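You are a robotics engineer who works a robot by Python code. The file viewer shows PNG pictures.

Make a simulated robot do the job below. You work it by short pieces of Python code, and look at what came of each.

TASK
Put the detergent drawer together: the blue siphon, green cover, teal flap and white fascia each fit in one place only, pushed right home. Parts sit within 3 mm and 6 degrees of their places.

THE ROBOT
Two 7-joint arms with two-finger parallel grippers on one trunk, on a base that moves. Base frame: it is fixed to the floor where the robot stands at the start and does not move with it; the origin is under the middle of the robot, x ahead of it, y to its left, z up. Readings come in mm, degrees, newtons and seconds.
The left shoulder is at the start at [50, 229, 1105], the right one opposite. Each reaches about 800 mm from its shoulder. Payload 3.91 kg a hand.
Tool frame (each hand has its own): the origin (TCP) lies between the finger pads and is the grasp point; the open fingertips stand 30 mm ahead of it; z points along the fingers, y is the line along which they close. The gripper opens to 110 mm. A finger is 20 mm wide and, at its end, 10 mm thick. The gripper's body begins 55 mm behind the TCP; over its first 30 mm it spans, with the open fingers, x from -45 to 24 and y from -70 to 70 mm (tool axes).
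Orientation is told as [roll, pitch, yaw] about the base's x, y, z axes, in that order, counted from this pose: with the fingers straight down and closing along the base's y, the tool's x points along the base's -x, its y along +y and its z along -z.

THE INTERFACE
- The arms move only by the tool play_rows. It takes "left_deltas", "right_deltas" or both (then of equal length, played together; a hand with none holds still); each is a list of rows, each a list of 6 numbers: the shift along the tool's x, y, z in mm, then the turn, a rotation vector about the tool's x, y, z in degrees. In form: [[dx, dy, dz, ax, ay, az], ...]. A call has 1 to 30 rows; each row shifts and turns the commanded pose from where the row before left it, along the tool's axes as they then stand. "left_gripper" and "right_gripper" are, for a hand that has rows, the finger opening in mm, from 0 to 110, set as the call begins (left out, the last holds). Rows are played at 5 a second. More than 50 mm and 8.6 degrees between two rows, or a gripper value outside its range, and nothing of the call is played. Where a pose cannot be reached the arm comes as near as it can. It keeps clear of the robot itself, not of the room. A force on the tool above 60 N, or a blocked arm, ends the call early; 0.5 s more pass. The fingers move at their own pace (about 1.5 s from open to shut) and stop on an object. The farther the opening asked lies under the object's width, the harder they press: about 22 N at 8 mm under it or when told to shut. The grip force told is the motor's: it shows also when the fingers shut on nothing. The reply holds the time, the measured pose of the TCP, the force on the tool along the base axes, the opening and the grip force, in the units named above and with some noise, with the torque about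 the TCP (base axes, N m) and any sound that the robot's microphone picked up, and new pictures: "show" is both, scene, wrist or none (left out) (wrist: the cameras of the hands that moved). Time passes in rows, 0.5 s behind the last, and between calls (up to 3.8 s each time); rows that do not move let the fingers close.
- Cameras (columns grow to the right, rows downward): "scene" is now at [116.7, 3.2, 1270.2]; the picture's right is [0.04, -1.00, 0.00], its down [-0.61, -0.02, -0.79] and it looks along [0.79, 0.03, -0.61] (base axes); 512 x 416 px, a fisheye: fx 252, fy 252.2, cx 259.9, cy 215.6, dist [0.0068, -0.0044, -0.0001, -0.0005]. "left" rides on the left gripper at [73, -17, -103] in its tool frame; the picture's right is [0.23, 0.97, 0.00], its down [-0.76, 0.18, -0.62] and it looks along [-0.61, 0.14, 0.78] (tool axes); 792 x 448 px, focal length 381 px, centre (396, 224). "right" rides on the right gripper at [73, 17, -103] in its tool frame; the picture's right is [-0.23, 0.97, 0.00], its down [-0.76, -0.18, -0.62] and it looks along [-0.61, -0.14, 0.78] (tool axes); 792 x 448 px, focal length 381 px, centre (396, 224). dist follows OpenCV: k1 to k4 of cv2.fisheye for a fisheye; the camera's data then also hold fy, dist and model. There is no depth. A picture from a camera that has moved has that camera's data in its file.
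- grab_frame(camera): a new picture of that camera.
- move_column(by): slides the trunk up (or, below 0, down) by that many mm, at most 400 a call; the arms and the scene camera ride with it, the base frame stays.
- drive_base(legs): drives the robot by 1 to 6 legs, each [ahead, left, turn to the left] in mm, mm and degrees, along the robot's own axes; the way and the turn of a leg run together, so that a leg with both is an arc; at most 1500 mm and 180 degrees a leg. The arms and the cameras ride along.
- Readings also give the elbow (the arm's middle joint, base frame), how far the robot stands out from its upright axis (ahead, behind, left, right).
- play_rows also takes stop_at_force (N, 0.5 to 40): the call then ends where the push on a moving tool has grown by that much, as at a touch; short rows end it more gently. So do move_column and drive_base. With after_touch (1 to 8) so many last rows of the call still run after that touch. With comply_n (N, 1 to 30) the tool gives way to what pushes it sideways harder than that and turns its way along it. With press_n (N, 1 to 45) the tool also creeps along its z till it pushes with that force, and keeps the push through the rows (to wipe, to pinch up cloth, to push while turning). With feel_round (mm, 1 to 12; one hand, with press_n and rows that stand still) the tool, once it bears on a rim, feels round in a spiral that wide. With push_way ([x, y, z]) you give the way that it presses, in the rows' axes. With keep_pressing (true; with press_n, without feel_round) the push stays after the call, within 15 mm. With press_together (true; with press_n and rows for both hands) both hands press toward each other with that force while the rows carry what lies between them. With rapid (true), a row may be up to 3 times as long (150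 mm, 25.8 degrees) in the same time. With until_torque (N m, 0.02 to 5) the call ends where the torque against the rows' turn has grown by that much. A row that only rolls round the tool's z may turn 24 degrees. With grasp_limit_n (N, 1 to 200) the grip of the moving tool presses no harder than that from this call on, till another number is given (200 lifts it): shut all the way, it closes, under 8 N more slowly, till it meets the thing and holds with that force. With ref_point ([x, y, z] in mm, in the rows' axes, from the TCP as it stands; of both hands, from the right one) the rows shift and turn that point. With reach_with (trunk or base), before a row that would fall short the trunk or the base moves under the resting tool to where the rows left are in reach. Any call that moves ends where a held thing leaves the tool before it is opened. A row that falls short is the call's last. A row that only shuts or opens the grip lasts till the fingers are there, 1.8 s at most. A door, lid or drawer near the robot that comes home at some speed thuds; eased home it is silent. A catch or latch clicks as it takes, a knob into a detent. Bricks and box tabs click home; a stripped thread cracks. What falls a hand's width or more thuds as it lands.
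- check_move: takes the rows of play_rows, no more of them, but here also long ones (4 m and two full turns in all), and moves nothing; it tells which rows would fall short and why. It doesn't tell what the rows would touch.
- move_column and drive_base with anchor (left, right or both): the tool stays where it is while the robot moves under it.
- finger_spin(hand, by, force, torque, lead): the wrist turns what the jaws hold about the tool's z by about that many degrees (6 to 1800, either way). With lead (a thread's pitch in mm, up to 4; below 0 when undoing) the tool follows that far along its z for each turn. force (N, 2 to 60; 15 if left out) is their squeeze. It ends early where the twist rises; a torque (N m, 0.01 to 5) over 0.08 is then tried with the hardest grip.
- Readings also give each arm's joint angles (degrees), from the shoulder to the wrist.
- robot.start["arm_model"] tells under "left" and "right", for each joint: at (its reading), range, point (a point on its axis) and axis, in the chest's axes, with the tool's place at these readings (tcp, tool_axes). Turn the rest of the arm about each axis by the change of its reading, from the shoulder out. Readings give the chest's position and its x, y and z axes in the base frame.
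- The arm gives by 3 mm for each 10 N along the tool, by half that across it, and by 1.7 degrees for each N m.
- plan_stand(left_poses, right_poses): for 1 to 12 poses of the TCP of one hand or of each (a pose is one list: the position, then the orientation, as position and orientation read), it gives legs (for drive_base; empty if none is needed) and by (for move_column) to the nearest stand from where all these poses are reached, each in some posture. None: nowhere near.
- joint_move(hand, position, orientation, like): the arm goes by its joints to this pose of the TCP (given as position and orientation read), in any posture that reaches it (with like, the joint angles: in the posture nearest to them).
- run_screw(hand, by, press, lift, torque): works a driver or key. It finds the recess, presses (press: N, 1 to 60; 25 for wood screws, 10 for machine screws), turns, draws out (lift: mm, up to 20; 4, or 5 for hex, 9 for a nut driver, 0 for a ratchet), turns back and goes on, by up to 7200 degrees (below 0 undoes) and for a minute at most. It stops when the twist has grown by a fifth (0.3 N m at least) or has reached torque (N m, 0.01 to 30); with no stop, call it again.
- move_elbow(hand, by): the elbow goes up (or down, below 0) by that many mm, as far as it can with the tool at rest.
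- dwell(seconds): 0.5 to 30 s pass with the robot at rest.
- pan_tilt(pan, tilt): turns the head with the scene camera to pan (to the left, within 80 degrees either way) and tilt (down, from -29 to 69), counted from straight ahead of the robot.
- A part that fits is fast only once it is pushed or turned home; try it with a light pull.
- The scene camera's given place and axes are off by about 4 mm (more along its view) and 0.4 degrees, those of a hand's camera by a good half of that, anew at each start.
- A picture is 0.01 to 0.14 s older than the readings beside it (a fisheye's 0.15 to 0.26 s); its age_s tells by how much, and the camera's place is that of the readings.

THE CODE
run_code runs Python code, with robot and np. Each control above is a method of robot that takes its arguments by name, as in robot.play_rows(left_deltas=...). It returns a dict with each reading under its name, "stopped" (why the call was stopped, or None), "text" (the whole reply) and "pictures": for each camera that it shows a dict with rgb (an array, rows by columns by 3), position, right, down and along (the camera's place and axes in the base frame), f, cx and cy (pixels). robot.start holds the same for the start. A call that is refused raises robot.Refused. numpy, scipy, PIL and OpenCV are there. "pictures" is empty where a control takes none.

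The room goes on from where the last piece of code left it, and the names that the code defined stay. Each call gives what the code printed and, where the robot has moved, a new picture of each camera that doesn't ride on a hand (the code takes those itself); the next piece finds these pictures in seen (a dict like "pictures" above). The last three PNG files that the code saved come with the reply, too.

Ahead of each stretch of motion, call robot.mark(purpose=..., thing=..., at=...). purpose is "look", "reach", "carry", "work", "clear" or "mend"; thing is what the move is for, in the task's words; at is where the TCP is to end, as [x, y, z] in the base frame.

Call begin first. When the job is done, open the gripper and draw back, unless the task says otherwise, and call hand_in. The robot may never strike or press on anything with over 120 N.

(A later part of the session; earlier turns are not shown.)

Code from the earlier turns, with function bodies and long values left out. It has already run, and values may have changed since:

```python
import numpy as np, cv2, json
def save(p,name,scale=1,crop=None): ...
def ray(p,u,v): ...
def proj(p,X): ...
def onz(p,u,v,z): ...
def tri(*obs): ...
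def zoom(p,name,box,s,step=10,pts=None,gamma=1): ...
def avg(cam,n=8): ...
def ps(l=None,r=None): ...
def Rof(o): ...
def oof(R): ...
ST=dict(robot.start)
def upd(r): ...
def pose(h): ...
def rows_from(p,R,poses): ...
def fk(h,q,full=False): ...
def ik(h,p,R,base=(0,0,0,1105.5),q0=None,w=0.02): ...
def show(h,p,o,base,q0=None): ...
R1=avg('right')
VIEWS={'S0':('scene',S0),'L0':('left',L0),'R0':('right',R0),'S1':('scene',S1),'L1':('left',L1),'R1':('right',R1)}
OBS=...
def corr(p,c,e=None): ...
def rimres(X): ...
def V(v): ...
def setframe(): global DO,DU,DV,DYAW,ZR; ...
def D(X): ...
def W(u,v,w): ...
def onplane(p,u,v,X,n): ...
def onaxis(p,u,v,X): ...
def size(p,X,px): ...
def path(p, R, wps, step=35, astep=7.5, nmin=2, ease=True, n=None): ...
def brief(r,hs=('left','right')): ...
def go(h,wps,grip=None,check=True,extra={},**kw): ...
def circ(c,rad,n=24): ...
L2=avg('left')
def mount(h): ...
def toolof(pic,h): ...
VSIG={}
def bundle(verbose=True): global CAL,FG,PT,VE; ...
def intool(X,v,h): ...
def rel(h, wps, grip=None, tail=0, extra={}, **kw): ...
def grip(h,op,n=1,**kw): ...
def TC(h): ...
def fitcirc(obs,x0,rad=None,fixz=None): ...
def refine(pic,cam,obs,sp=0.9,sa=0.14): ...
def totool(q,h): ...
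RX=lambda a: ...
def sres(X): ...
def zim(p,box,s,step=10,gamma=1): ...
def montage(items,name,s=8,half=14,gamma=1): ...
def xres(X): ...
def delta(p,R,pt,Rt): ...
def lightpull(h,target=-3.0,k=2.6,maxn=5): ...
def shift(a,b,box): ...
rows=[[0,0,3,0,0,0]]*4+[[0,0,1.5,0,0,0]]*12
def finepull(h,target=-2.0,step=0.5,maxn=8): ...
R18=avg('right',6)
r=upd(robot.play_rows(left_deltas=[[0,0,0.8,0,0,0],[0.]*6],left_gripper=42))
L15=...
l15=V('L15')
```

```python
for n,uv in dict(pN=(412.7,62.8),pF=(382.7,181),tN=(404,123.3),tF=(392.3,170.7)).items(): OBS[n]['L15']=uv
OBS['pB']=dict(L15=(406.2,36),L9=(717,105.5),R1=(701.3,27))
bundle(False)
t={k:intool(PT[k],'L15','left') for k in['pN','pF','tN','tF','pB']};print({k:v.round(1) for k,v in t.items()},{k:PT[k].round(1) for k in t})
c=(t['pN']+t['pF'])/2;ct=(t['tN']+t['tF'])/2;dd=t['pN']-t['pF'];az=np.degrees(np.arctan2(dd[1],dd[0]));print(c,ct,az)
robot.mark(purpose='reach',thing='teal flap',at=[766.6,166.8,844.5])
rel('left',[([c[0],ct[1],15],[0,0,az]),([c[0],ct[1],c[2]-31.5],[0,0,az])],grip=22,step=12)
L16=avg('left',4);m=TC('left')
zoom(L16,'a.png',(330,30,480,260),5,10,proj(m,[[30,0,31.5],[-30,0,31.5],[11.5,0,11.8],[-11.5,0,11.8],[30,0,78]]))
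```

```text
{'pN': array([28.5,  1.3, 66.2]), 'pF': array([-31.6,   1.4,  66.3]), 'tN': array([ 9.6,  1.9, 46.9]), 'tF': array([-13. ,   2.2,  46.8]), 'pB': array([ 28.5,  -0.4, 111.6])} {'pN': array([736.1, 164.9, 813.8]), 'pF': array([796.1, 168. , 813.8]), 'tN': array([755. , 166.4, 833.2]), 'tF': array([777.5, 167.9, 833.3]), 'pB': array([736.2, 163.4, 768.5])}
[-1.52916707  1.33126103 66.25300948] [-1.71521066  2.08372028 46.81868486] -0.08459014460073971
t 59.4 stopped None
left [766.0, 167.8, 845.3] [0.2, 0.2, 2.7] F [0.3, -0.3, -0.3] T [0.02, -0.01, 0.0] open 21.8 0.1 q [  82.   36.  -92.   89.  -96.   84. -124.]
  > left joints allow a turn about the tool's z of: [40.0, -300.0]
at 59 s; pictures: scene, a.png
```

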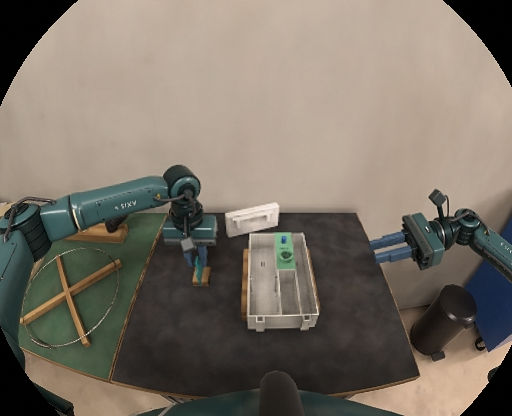

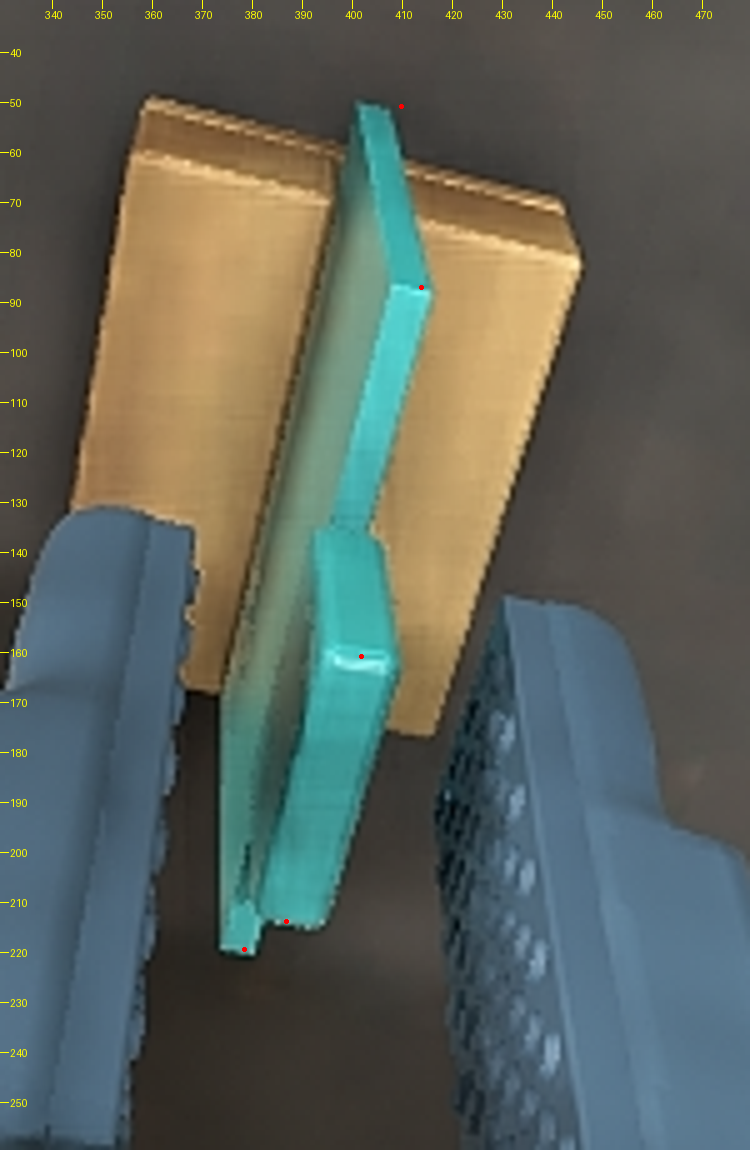

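```python
r=upd(robot.play_rows(left_deltas=[[0,-1.4,0,0,0,0]]+[[0.]*6]*3,left_gripper=0));brief(r,['left'])
if 1.5<r['left_opening']<7:
    T=W(98.7,105,88)
    robot.mark(purpose='carry',thing='teal flap',at=W(98.7,105,27).round(1).tolist())
    p,R=pose('left')
    go('left',[(p+[0,0,12],R),(p+[0,0,32],R),([760,148,915],[0,0,22]),([733,50,932],[0,0,DYAW+72]),(T,[0,0,DYAW+90])],step=25)
    L17=avg('left');R20=avg('right');save(L17,'a.png',1.6);save(R20,'b.png',1.6)
```

```text
t 60.3 stopped None
left [766.9, 167.3, 845.0] [0.1, 0.2, 2.7] F [0.5, 0.3, -0.3] T [-0.04, -0.01, 0.01] open 5.1 22.0 q [  82.   36.  -91.   89.  -96.   84. -124.]
  > left joints allow a turn about the tool's z of: [40.0, -300.0]
t 63.9 stopped None
left [723.6, 8.2, 921.4] [-0.2, -0.1, 92.6] F [-1.2, 0.4, -0.8] T [-0.02, 0.01, 0.02] open 5.1 22.2 q [ 89.  15. -88.  88. -91.  92. -14.]
  > left joints allow a turn about the tool's z of: [150.0, -180.0]
at 64 s; pictures: scene, a.png, b.png
```

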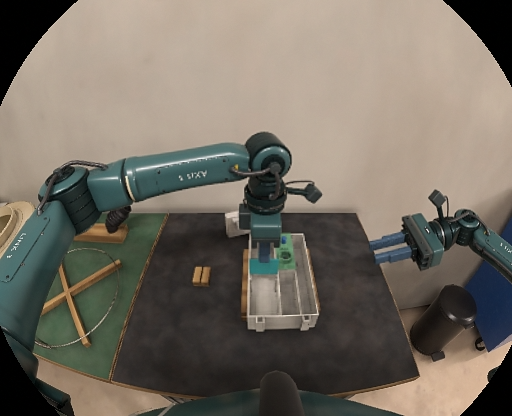

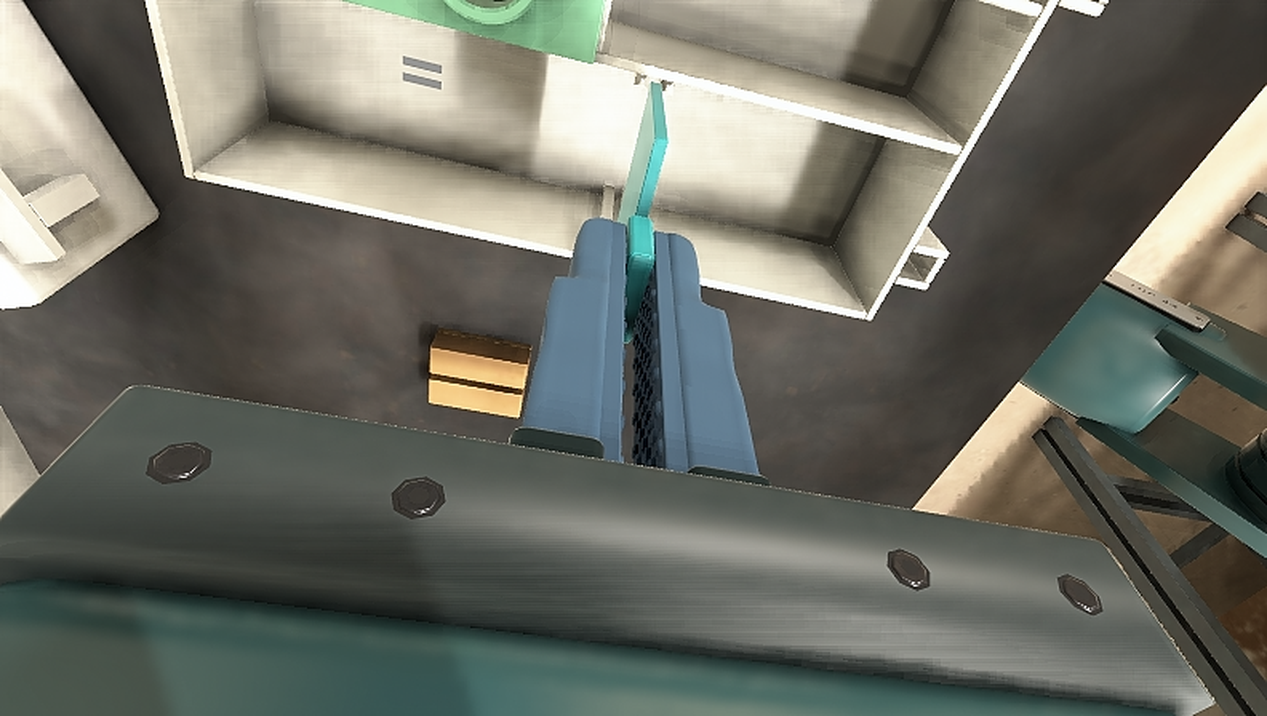

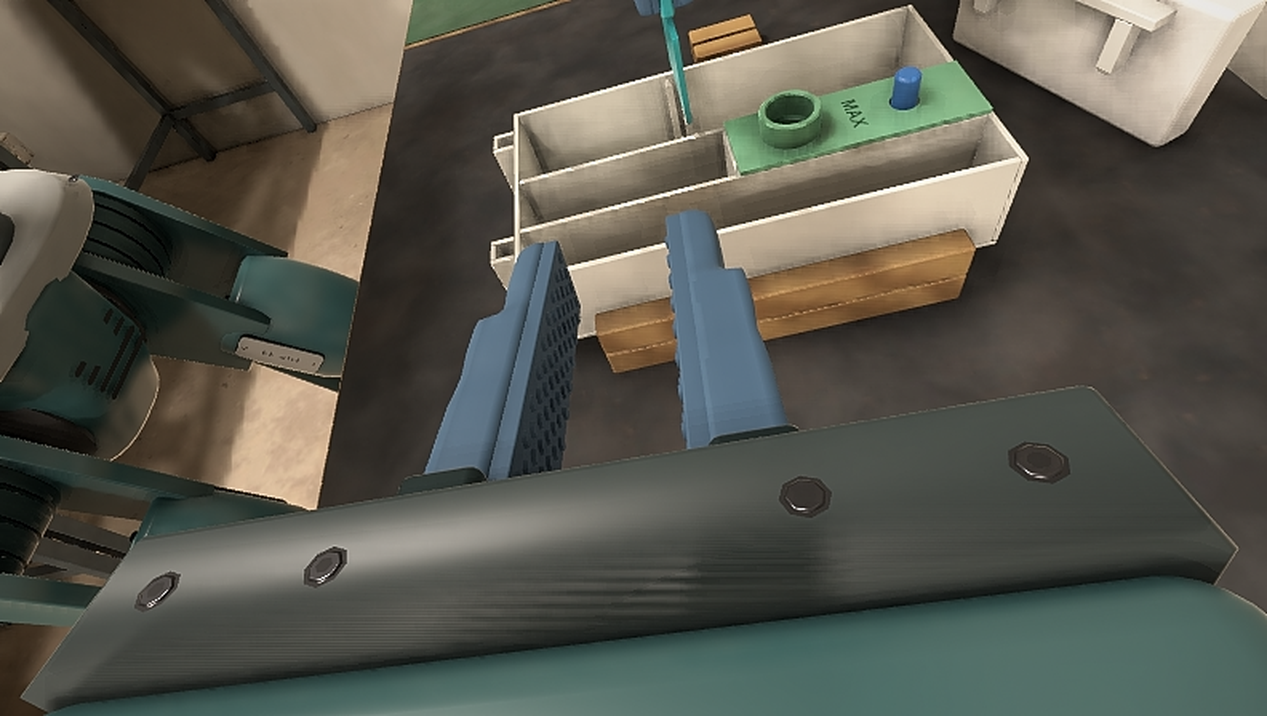

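```python
VIEWS['L17']=('left',L17);VSIG['L17']=1.8
l17=V('L17');ks=['F1','F2','FL','BL'];pp=proj(l17,[PT[k] for k in ks]);print(pp.round(1))
montage([(L17,u) for u in pp]+[(L17,(411,55)),(L17,(413,88)),(R20,(429,72)),(R20,(420,14))],'a.png',12,14,1.6)
zim(L17,(540,130,610,210),12,5,2).save('b.png')
zim(L17,(0,60,110,200),7,5,2.5).save('c.png')
```

```text
[[651.4   6. ]
 [601.4  92.3]
 [541.4 196. ]
 [115.7 107. ]]
at 64 s; pictures: a.png, b.png, c.png
```

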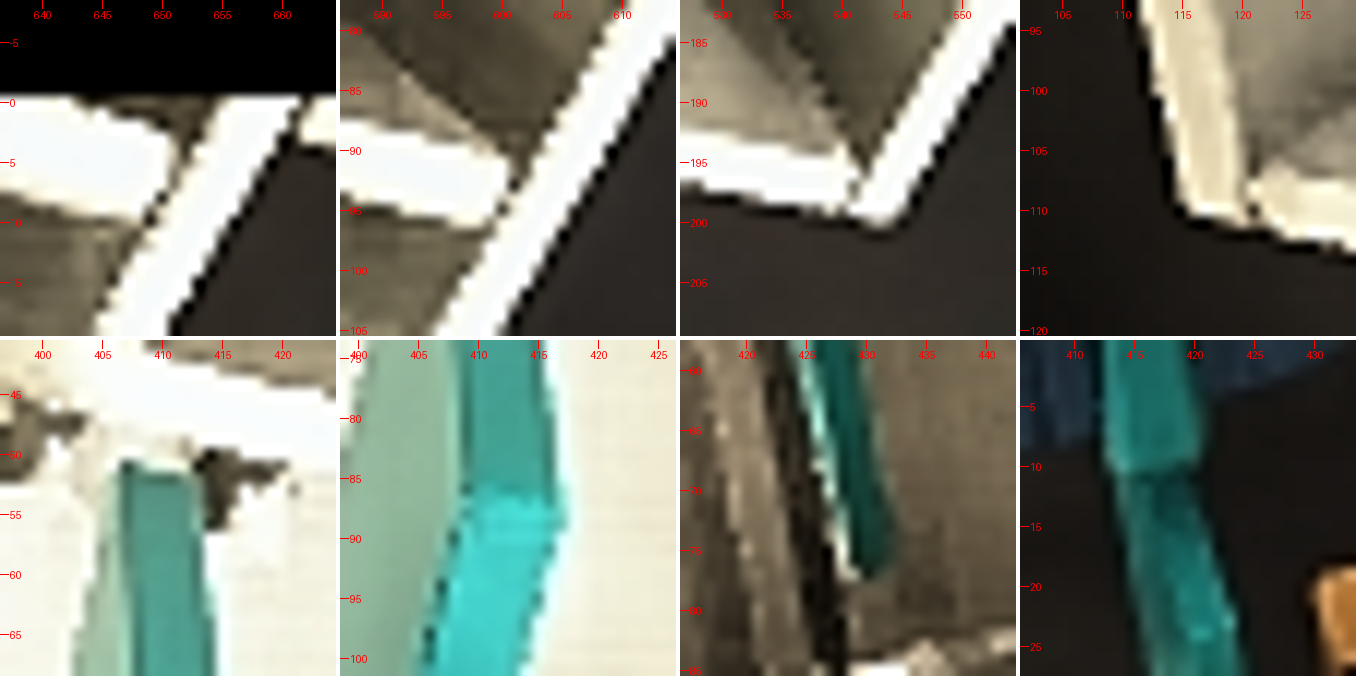

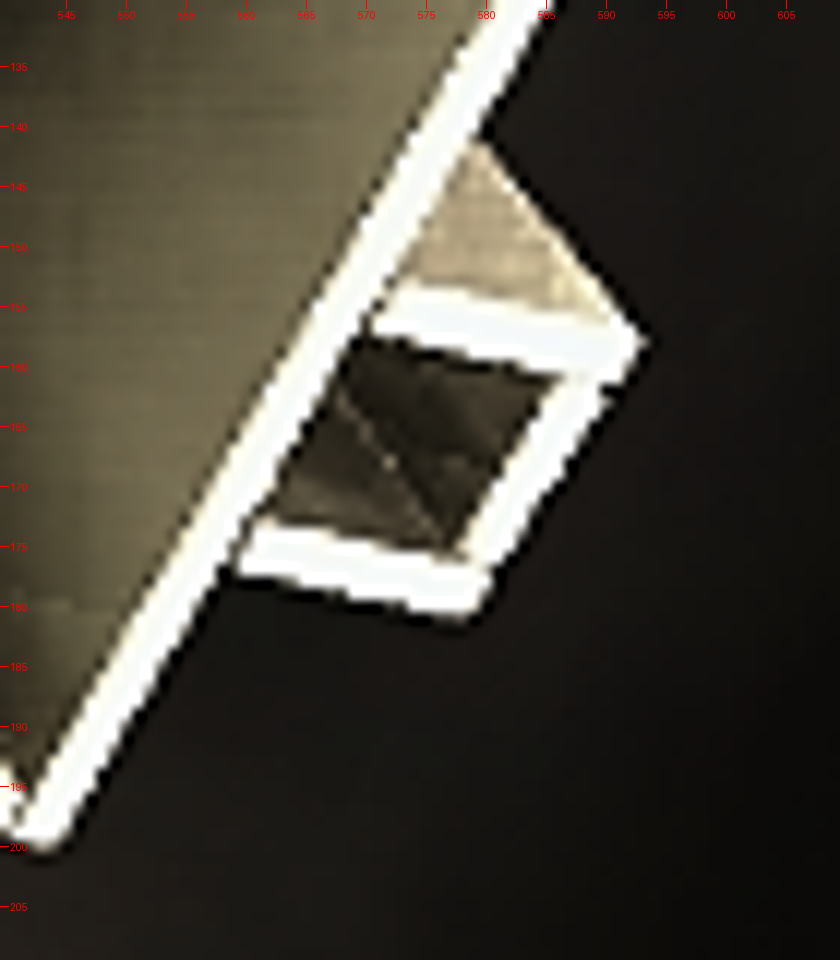

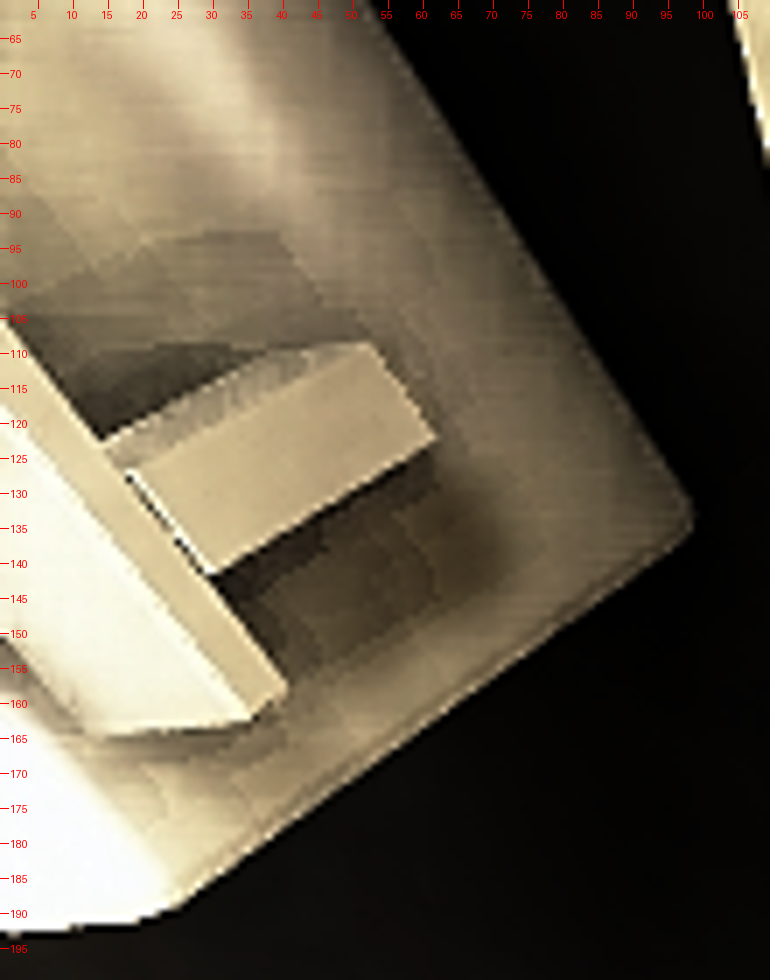

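```python
for n,uv in dict(F1=(653.3,7),F2=(603,94.3),FL=(543,197.7),BL=(117.3,108.5)).items(): OBS[n]['L17']=uv
bundle(False);print(VE['L17'].round(2),{c:CAL[c].round(2) for c in CAL},DO,DYAW)
print({k:D(PT[k]) for k in ['F1','F2','FL','BR','X1','pipe']})
l17=V('L17');m=TC('left');p,R=totool(l17,'left');print(p,oof(R))
zt=intool(PT['pN'],'L15','left')[2]-34.75
hB=onz(m,409.6,51.1,zt+45.3);hN=onz(m,413,87,zt);print(hB,hN)
r20=refine(R20,'right',[('BL',(567.7,4)),('BR',(639.7,98.3)),('FL',(322.1,71.7)),('F2',(322.5,114)),('F1',(322.9,144))])
print('near bottom',D(p+R@hB),'near top',D(p+R@hN),'far bottom',D(p+R@(hB-[60.1,0,0])))
print('R20 view',D(tri((l17,409.6,51.1),(r20,430,77))[0]),D(tri((l17,413,87),(r20,421,23.7))[0]))
l9=V('L9');print([D(onplane(l9,*uv,W(0,131,0),DV)).tolist() for uv in[(563.5,24.3),(560.3,32),(602,46.3),(596.3,55.7)]])
print('socket L',[D(onz(l17,*uv,ZR)).tolist() for uv in[(569.3,157.5),(586,161),(577.3,175.5),(561,172.3)]])
r7=V('R7');print('socket R',[D(onz(r7,*uv,ZR)).tolist() for uv in[(81,216.3),(67,219),(79.3,230.3),(93,227.7)]])
```

```text
[-0.25 -0.42  0.17  0.06 -0.07 -0.02] {'scene': array([-1.1 ,  0.7 ,  2.84, -0.14,  0.1 , -0.2 ]), 'left': array([ 0.11, -0.57,  1.4 ,  0.03,  0.19, -0.19]), 'right': array([ 3.03, -0.4 ,  0.43,  0.15,  0.04,  0.06])} [ 630.28460013 -100.11633083  835.32490081] 2.6450706162241553
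{'F1': array([-0. , 33.9,  0. ]), 'F2': array([-0. , 72.8, -0. ]), 'FL': array([-0.000e+00,  1.371e+02, -1.000e-01]), 'BR': array([237.,  -0.,  -0.]), 'X1': array([117.,  34.,   0.]), 'pipe': array([203.3,  53.5, -16. ])}
[724.34324255   7.80058539 922.25786051] [-2.17047056e-01 -9.00928980e-02  9.25541304e+01]
[30.25315697 -0.21363801 76.76082783] [29.95785657 -0.2954432  31.46082783]
refine [-0.02 -0.01  1.01  0.03  0.05 -0.07] 0.46
near bottom [99.4 73.3 10.1] near top [99.3 73.6 55.4] far bottom [ 99.5 133.4  10.2]
R20 view [99.  73.9  7.8] [98.9 73.9 54.5]
[[96.6, 131.0, -50.8], [100.4, 131.0, -50.4], [96.4, 131.0, -4.3], [100.5, 131.0, -4.9]]
socket L [[-1.7, 108.9, 0.0], [-11.9, 108.7, 0.0], [-12.1, 118.4, 0.0], [-1.9, 118.6, 0.0]]
socket R [[-2.1, 27.9, 0.0], [-12.2, 28.2, 0.0], [-11.4, 18.5, 0.0], [-1.3, 18.2, 0.0]]
at 64 s; pictures: none, as the robot has not moved
```

```python
robot.mark(purpose='work',thing='teal flap',at=W(98.5,105,27).round(1).tolist())
dn=R.T@np.array([0,0,-1.]);c=R.T@(-0.75*DU+1.35*DV)
rows=[list(dn*2+c*0.6)+[0,0,0],list(dn*2+c*0.4)+[0,0,0]]+[list(dn*3)+[0,0,0]]*5+[list(dn*4.5)+[0,0,0]]*8+[list(dn*2)+[0,0,0]]*9
r=upd(robot.play_rows(left_deltas=[[float(x) for x in a] for a in rows],stop_at_force=10));brief(r,['left'])
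L18=avg('left',4);R21=avg('right',6)
zim(L18,(330,30,480,260),4,10,1.5).save('a.png');zim(R21,(380,0,500,110),9,10,1.3).save('b.png')
```

```text
t 68.6 stopped stopped in row 21 (left hand): the force on the tool changed by as much as was asked; the commanded pose now lies on the row's line, as far along as the tool got
left [723.0, 8.2, 863.2] [-0.2, -0.1, 92.5] F [-0.1, -0.2, 0.6] T [-0.03, -0.01, 0.01] open 5.1 22.2 q [ 84.  15. -92.  88. -96.  87. -15.]
  > left joints allow a turn about the tool's z of: [150.0, -190.0]
  > stopped in row 21 (left hand): the force on the tool changed by as much as was asked; the commanded pose now lies on the row's line, as far along as the tool got
at 69 s; pictures: scene, a.png, b.png
```

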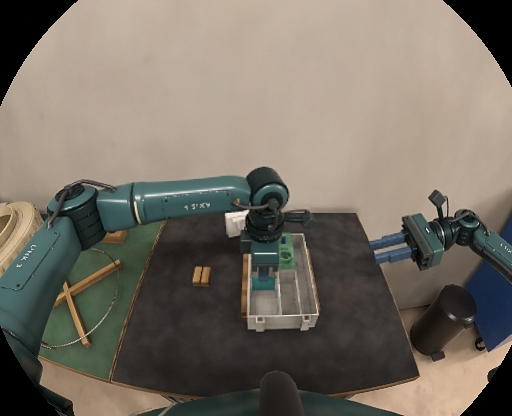

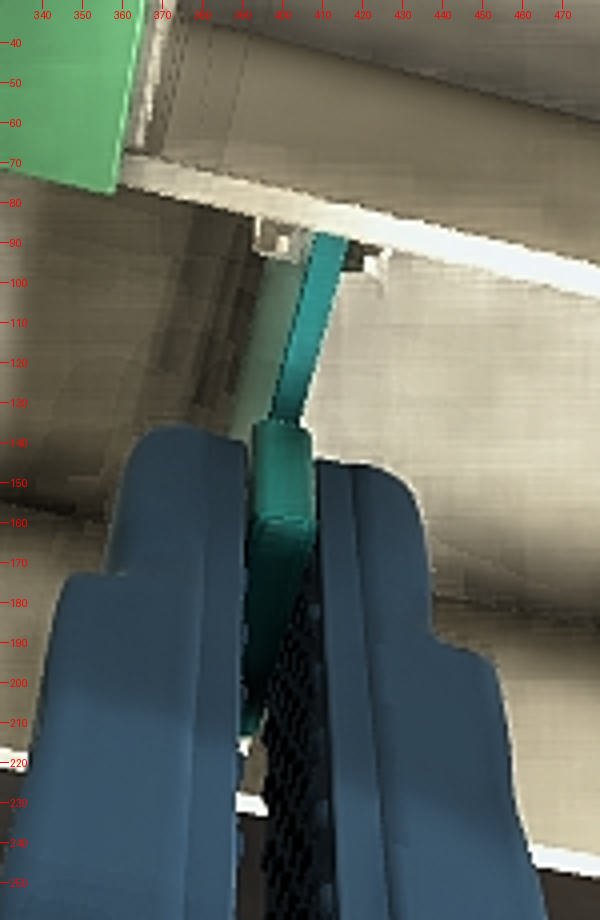

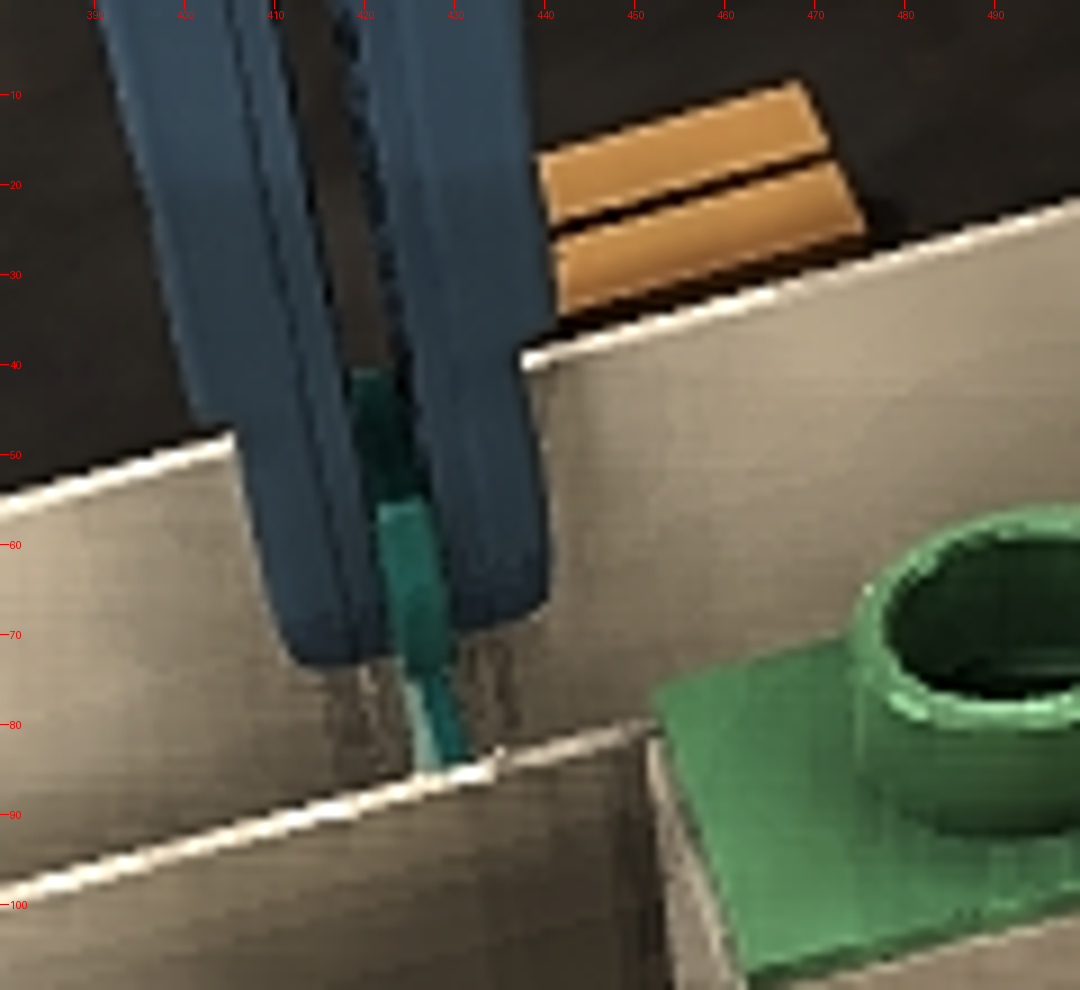

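```python
r=upd(robot.play_rows(left_deltas=[[0.]*6]*8,press_n=22));brief(r,['left']);print(r.get('left_mean force'))
L19=avg('left',4);R22=avg('right',6)
zim(L19,(330,30,480,260),4,10,1.5).save('a.png');zim(R22,(380,0,500,110),9,10,1.3).save('b.png')
print('drawer in left cam',shift(L18,L19,(300,30,385,100)),'tab in left cam',shift(L18,L19,(385,120,415,175)))
```

```text
t 70.3 stopped None
left [722.8, 7.9, 863.0] [-0.6, -0.1, 92.6] F [-0.9, 3.0, 20.9] T [0.1, 0.03, 0.05] open 5.1 22.1 q [ 84.  15. -92.  87. -96.  86. -14.]
  > left joints allow a turn about the tool's z of: [150.0, -200.0]
[0.28, 2.56, 18.55]
drawer in left cam [0.07 1.04] tab in left cam [ 0.03 -0.01]
at 70 s; pictures: scene, a.png, b.png
```

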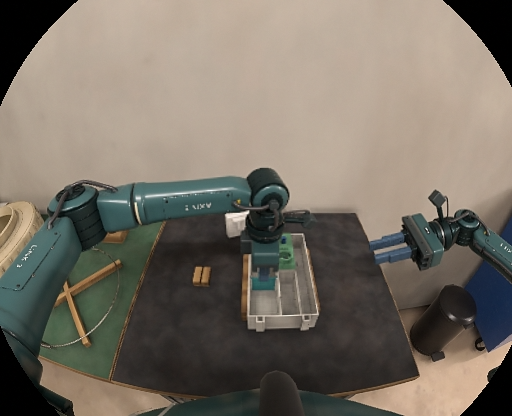

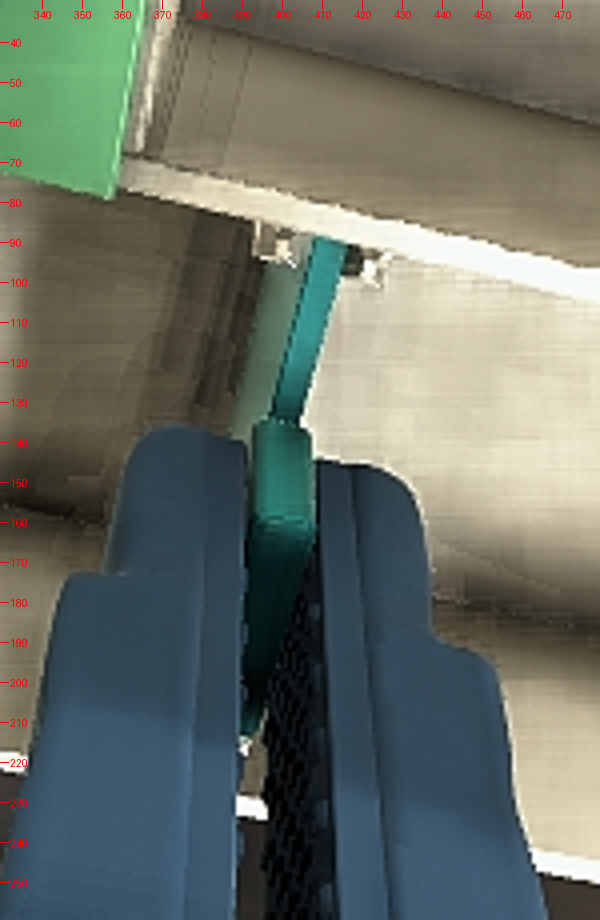

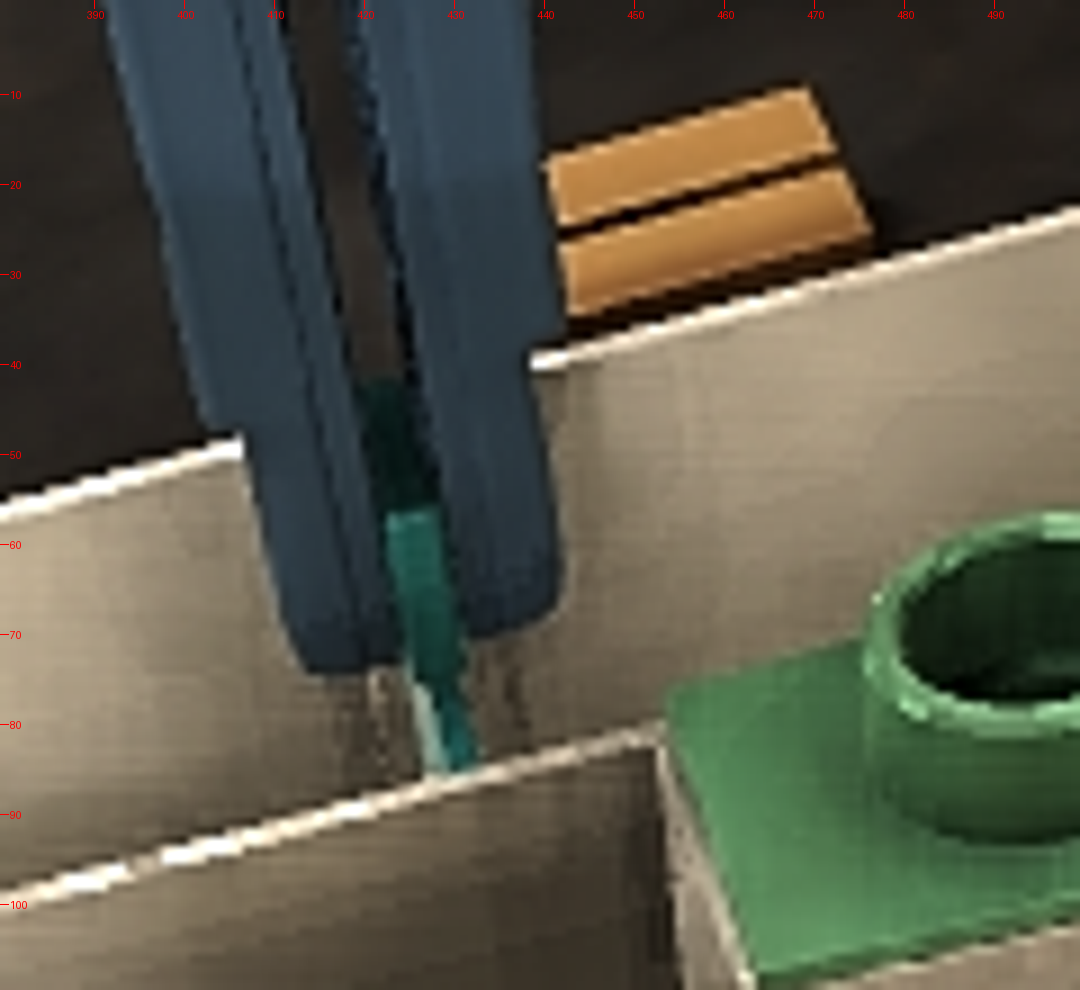

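```python
def unload(h,k=2.4):
    for i in range(3):
        fz=ST[h+'_ft_force'][2]
        if fz<2.5: break
        d=(fz-0.5)/k;p,R=pose(h);up=R.T@np.array([0,0,1.]);n=int(np.ceil(d/3))
        r=upd(robot.play_rows(**{h+'_deltas':[[float(x) for x in up*d/n]+[0,0,0]]*n+[[0.]*6]*2}))
        print(round(d,1),r[h+'_position'],r[h+'_ft_force'],r[h+'_mean force'],[l for l in r['text'].split('\n') if 'heard' in l])
unload('left')
r=finepull('left',step=0.6,maxn=4)
L20=avg('left',4);R23=avg('right',6);S4=avg('scene')
print('drawer in left cam',shift(L18,L20,(300,30,385,100)),'tab in left cam',shift(L18,L20,(385,120,415,175)))
zim(S4,(235,245,325,335),10,5,1).save('a.png')
```

```text
8.5 [722.8, 7.8, 863.1] [1.6, 0.6, 5.9] [1.59, 0.47, 5.29] []
2.3 [722.8, 8.2, 863.2] [2.2, -0.8, 1.2] [2.29, -0.89, 1.43] []
[722.8, 8.2, 863.2] [2.34, -0.44, -0.37] [2.3, 0.0, 0.3] []
[723.4, 9.2, 864.4] [0.3, 0.4, 0.04] [0.4, -0.1, 0.9] []
[723.2, 9.0, 864.6] [2.46, 0.34, -0.03] [2.4, -0.1, -0.2] []
[723.2, 9.1, 864.6] [2.07, 0.31, -0.21] [2.7, 0.6, -0.6] []
drawer in left cam [ 0.2  -1.27] tab in left cam [-0.07 -0.02]
at 75 s; pictures: scene, a.png
```

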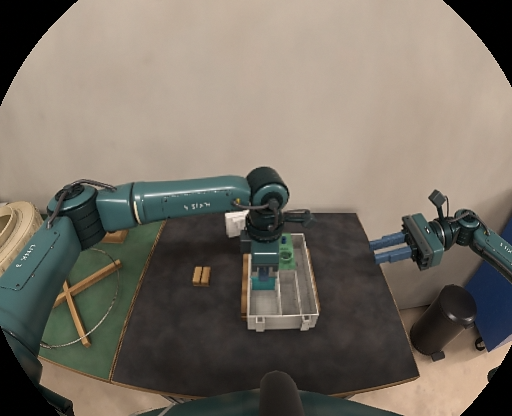

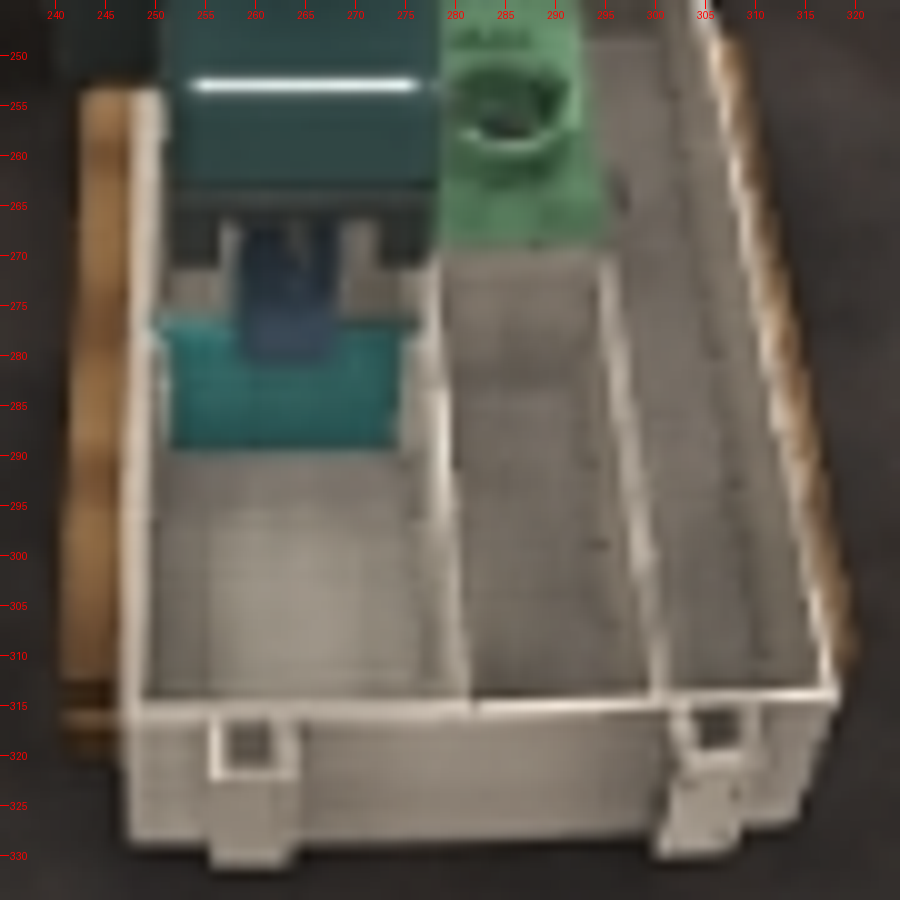

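```python
p,R=pose('left');c=R.T@np.array([0.6,0,-1.5])
robot.mark(purpose='work',thing='teal flap',at=[723.3,8.5,863])
r=upd(robot.play_rows(left_deltas=[[float(x) for x in c]+[0,0,0]]+[[0.]*6]*9,press_n=35));brief(r,['left']);print(r.get('left_mean force'))
L21=avg('left',4);R24=avg('right',6)
print('drawer in left cam',shift(L18,L21,(300,30,385,100)),'tab in left cam',shift(L18,L21,(385,120,415,175)))
zim(L21,(330,30,480,260),4,10,1.5).save('a.png');zim(R24,(380,0,500,110),9,10,1.3).save('b.png')
```

```text
t 77.1 stopped None
left [723.7, 6.5, 855.0] [-0.8, 0.3, 92.5] F [-2.8, 1.4, 33.1] T [0.05, 0.08, 0.0] open 5.2 22.3 q [ 83.  15. -92.  87. -97.  85. -15.]
  > left joints allow a turn about the tool's z of: [150.0, -190.0]
[-1.5, 2.77, 27.58]
drawer in left cam [-1.66 11.57] tab in left cam [1.89 0.87]
at 77 s; pictures: scene, a.png, b.png
```

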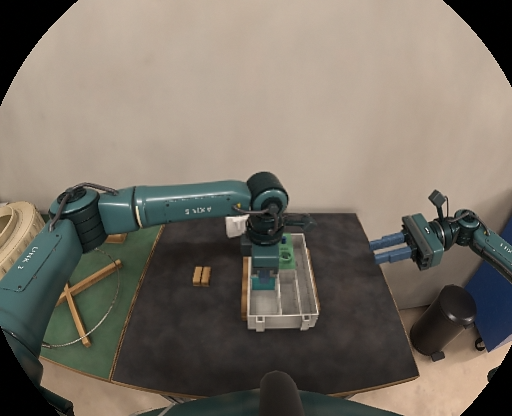

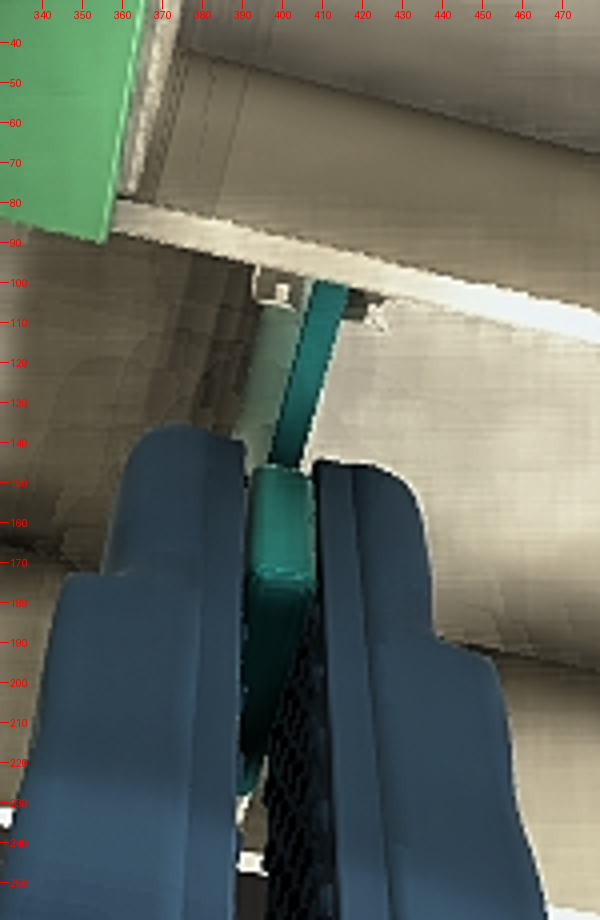

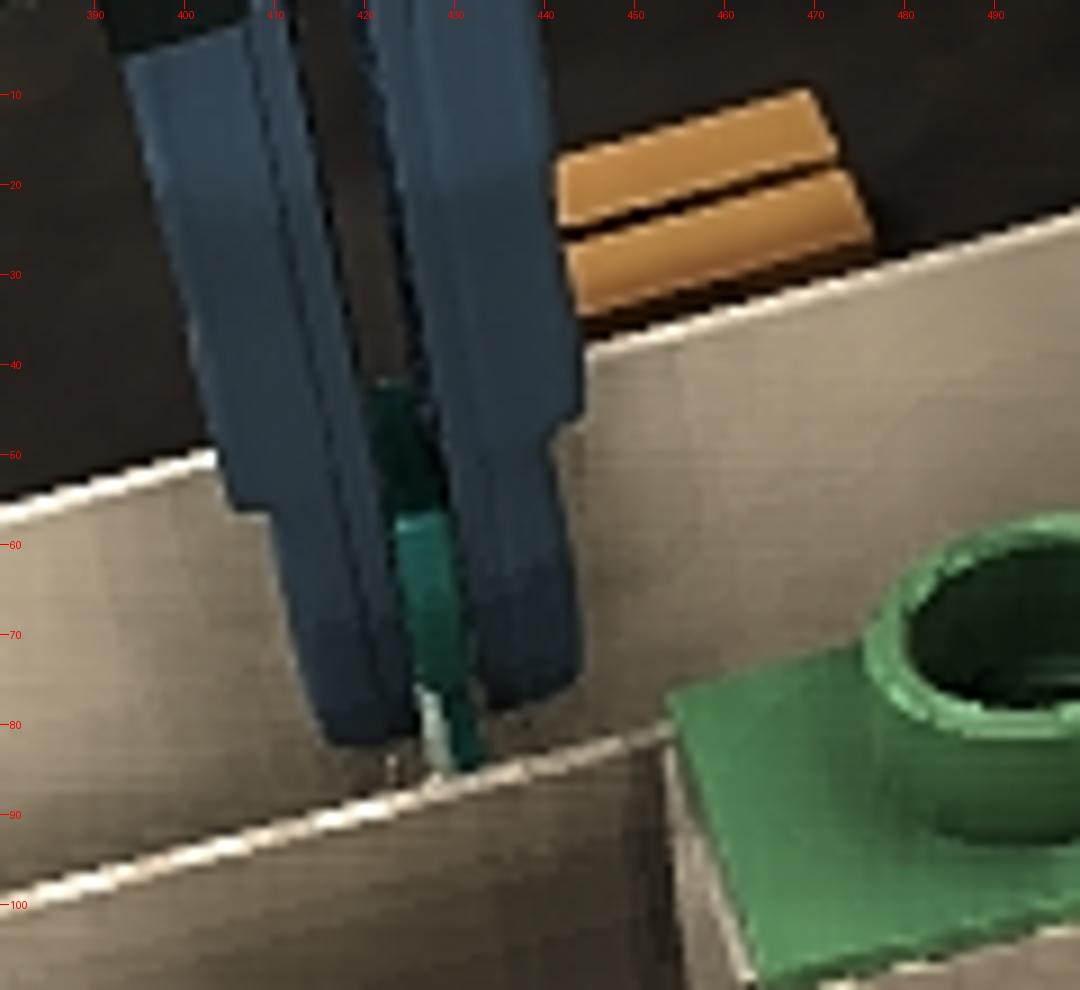

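```python
robot.mark(purpose='clear',thing='teal flap',at=[723.5,8,915])
rows=[[0,0,-4,0,0,0],[0,0,-4,0,0,0],[0,0,-3,0,0,0],[0,0,-2,0,0,0]]
r=upd(robot.play_rows(left_deltas=rows,left_gripper=24));brief(r,['left'])
L22=avg('left',4);R25=avg('right',6)
zim(R25,(590,0,792,100),7,10,2).save('a.png')
zim(L2,(205,130,315,215),10,5,6).save('b.png')
zim(R1,(505,200,600,275),10,5,4).save('c.png')
```

```text
t 78.2 stopped None
left [723.6, 9.5, 852.3] [-0.2, -0.1, 92.8] F [-0.1, -0.1, 0.5] T [-0.02, 0.0, 0.02] open 23.9 0.1 q [ 83.  15. -92.  87. -97.  86. -14.]
  > left joints allow a turn about the tool's z of: [150.0, -190.0]
at 78 s; pictures: scene, a.png, b.png, c.png
```

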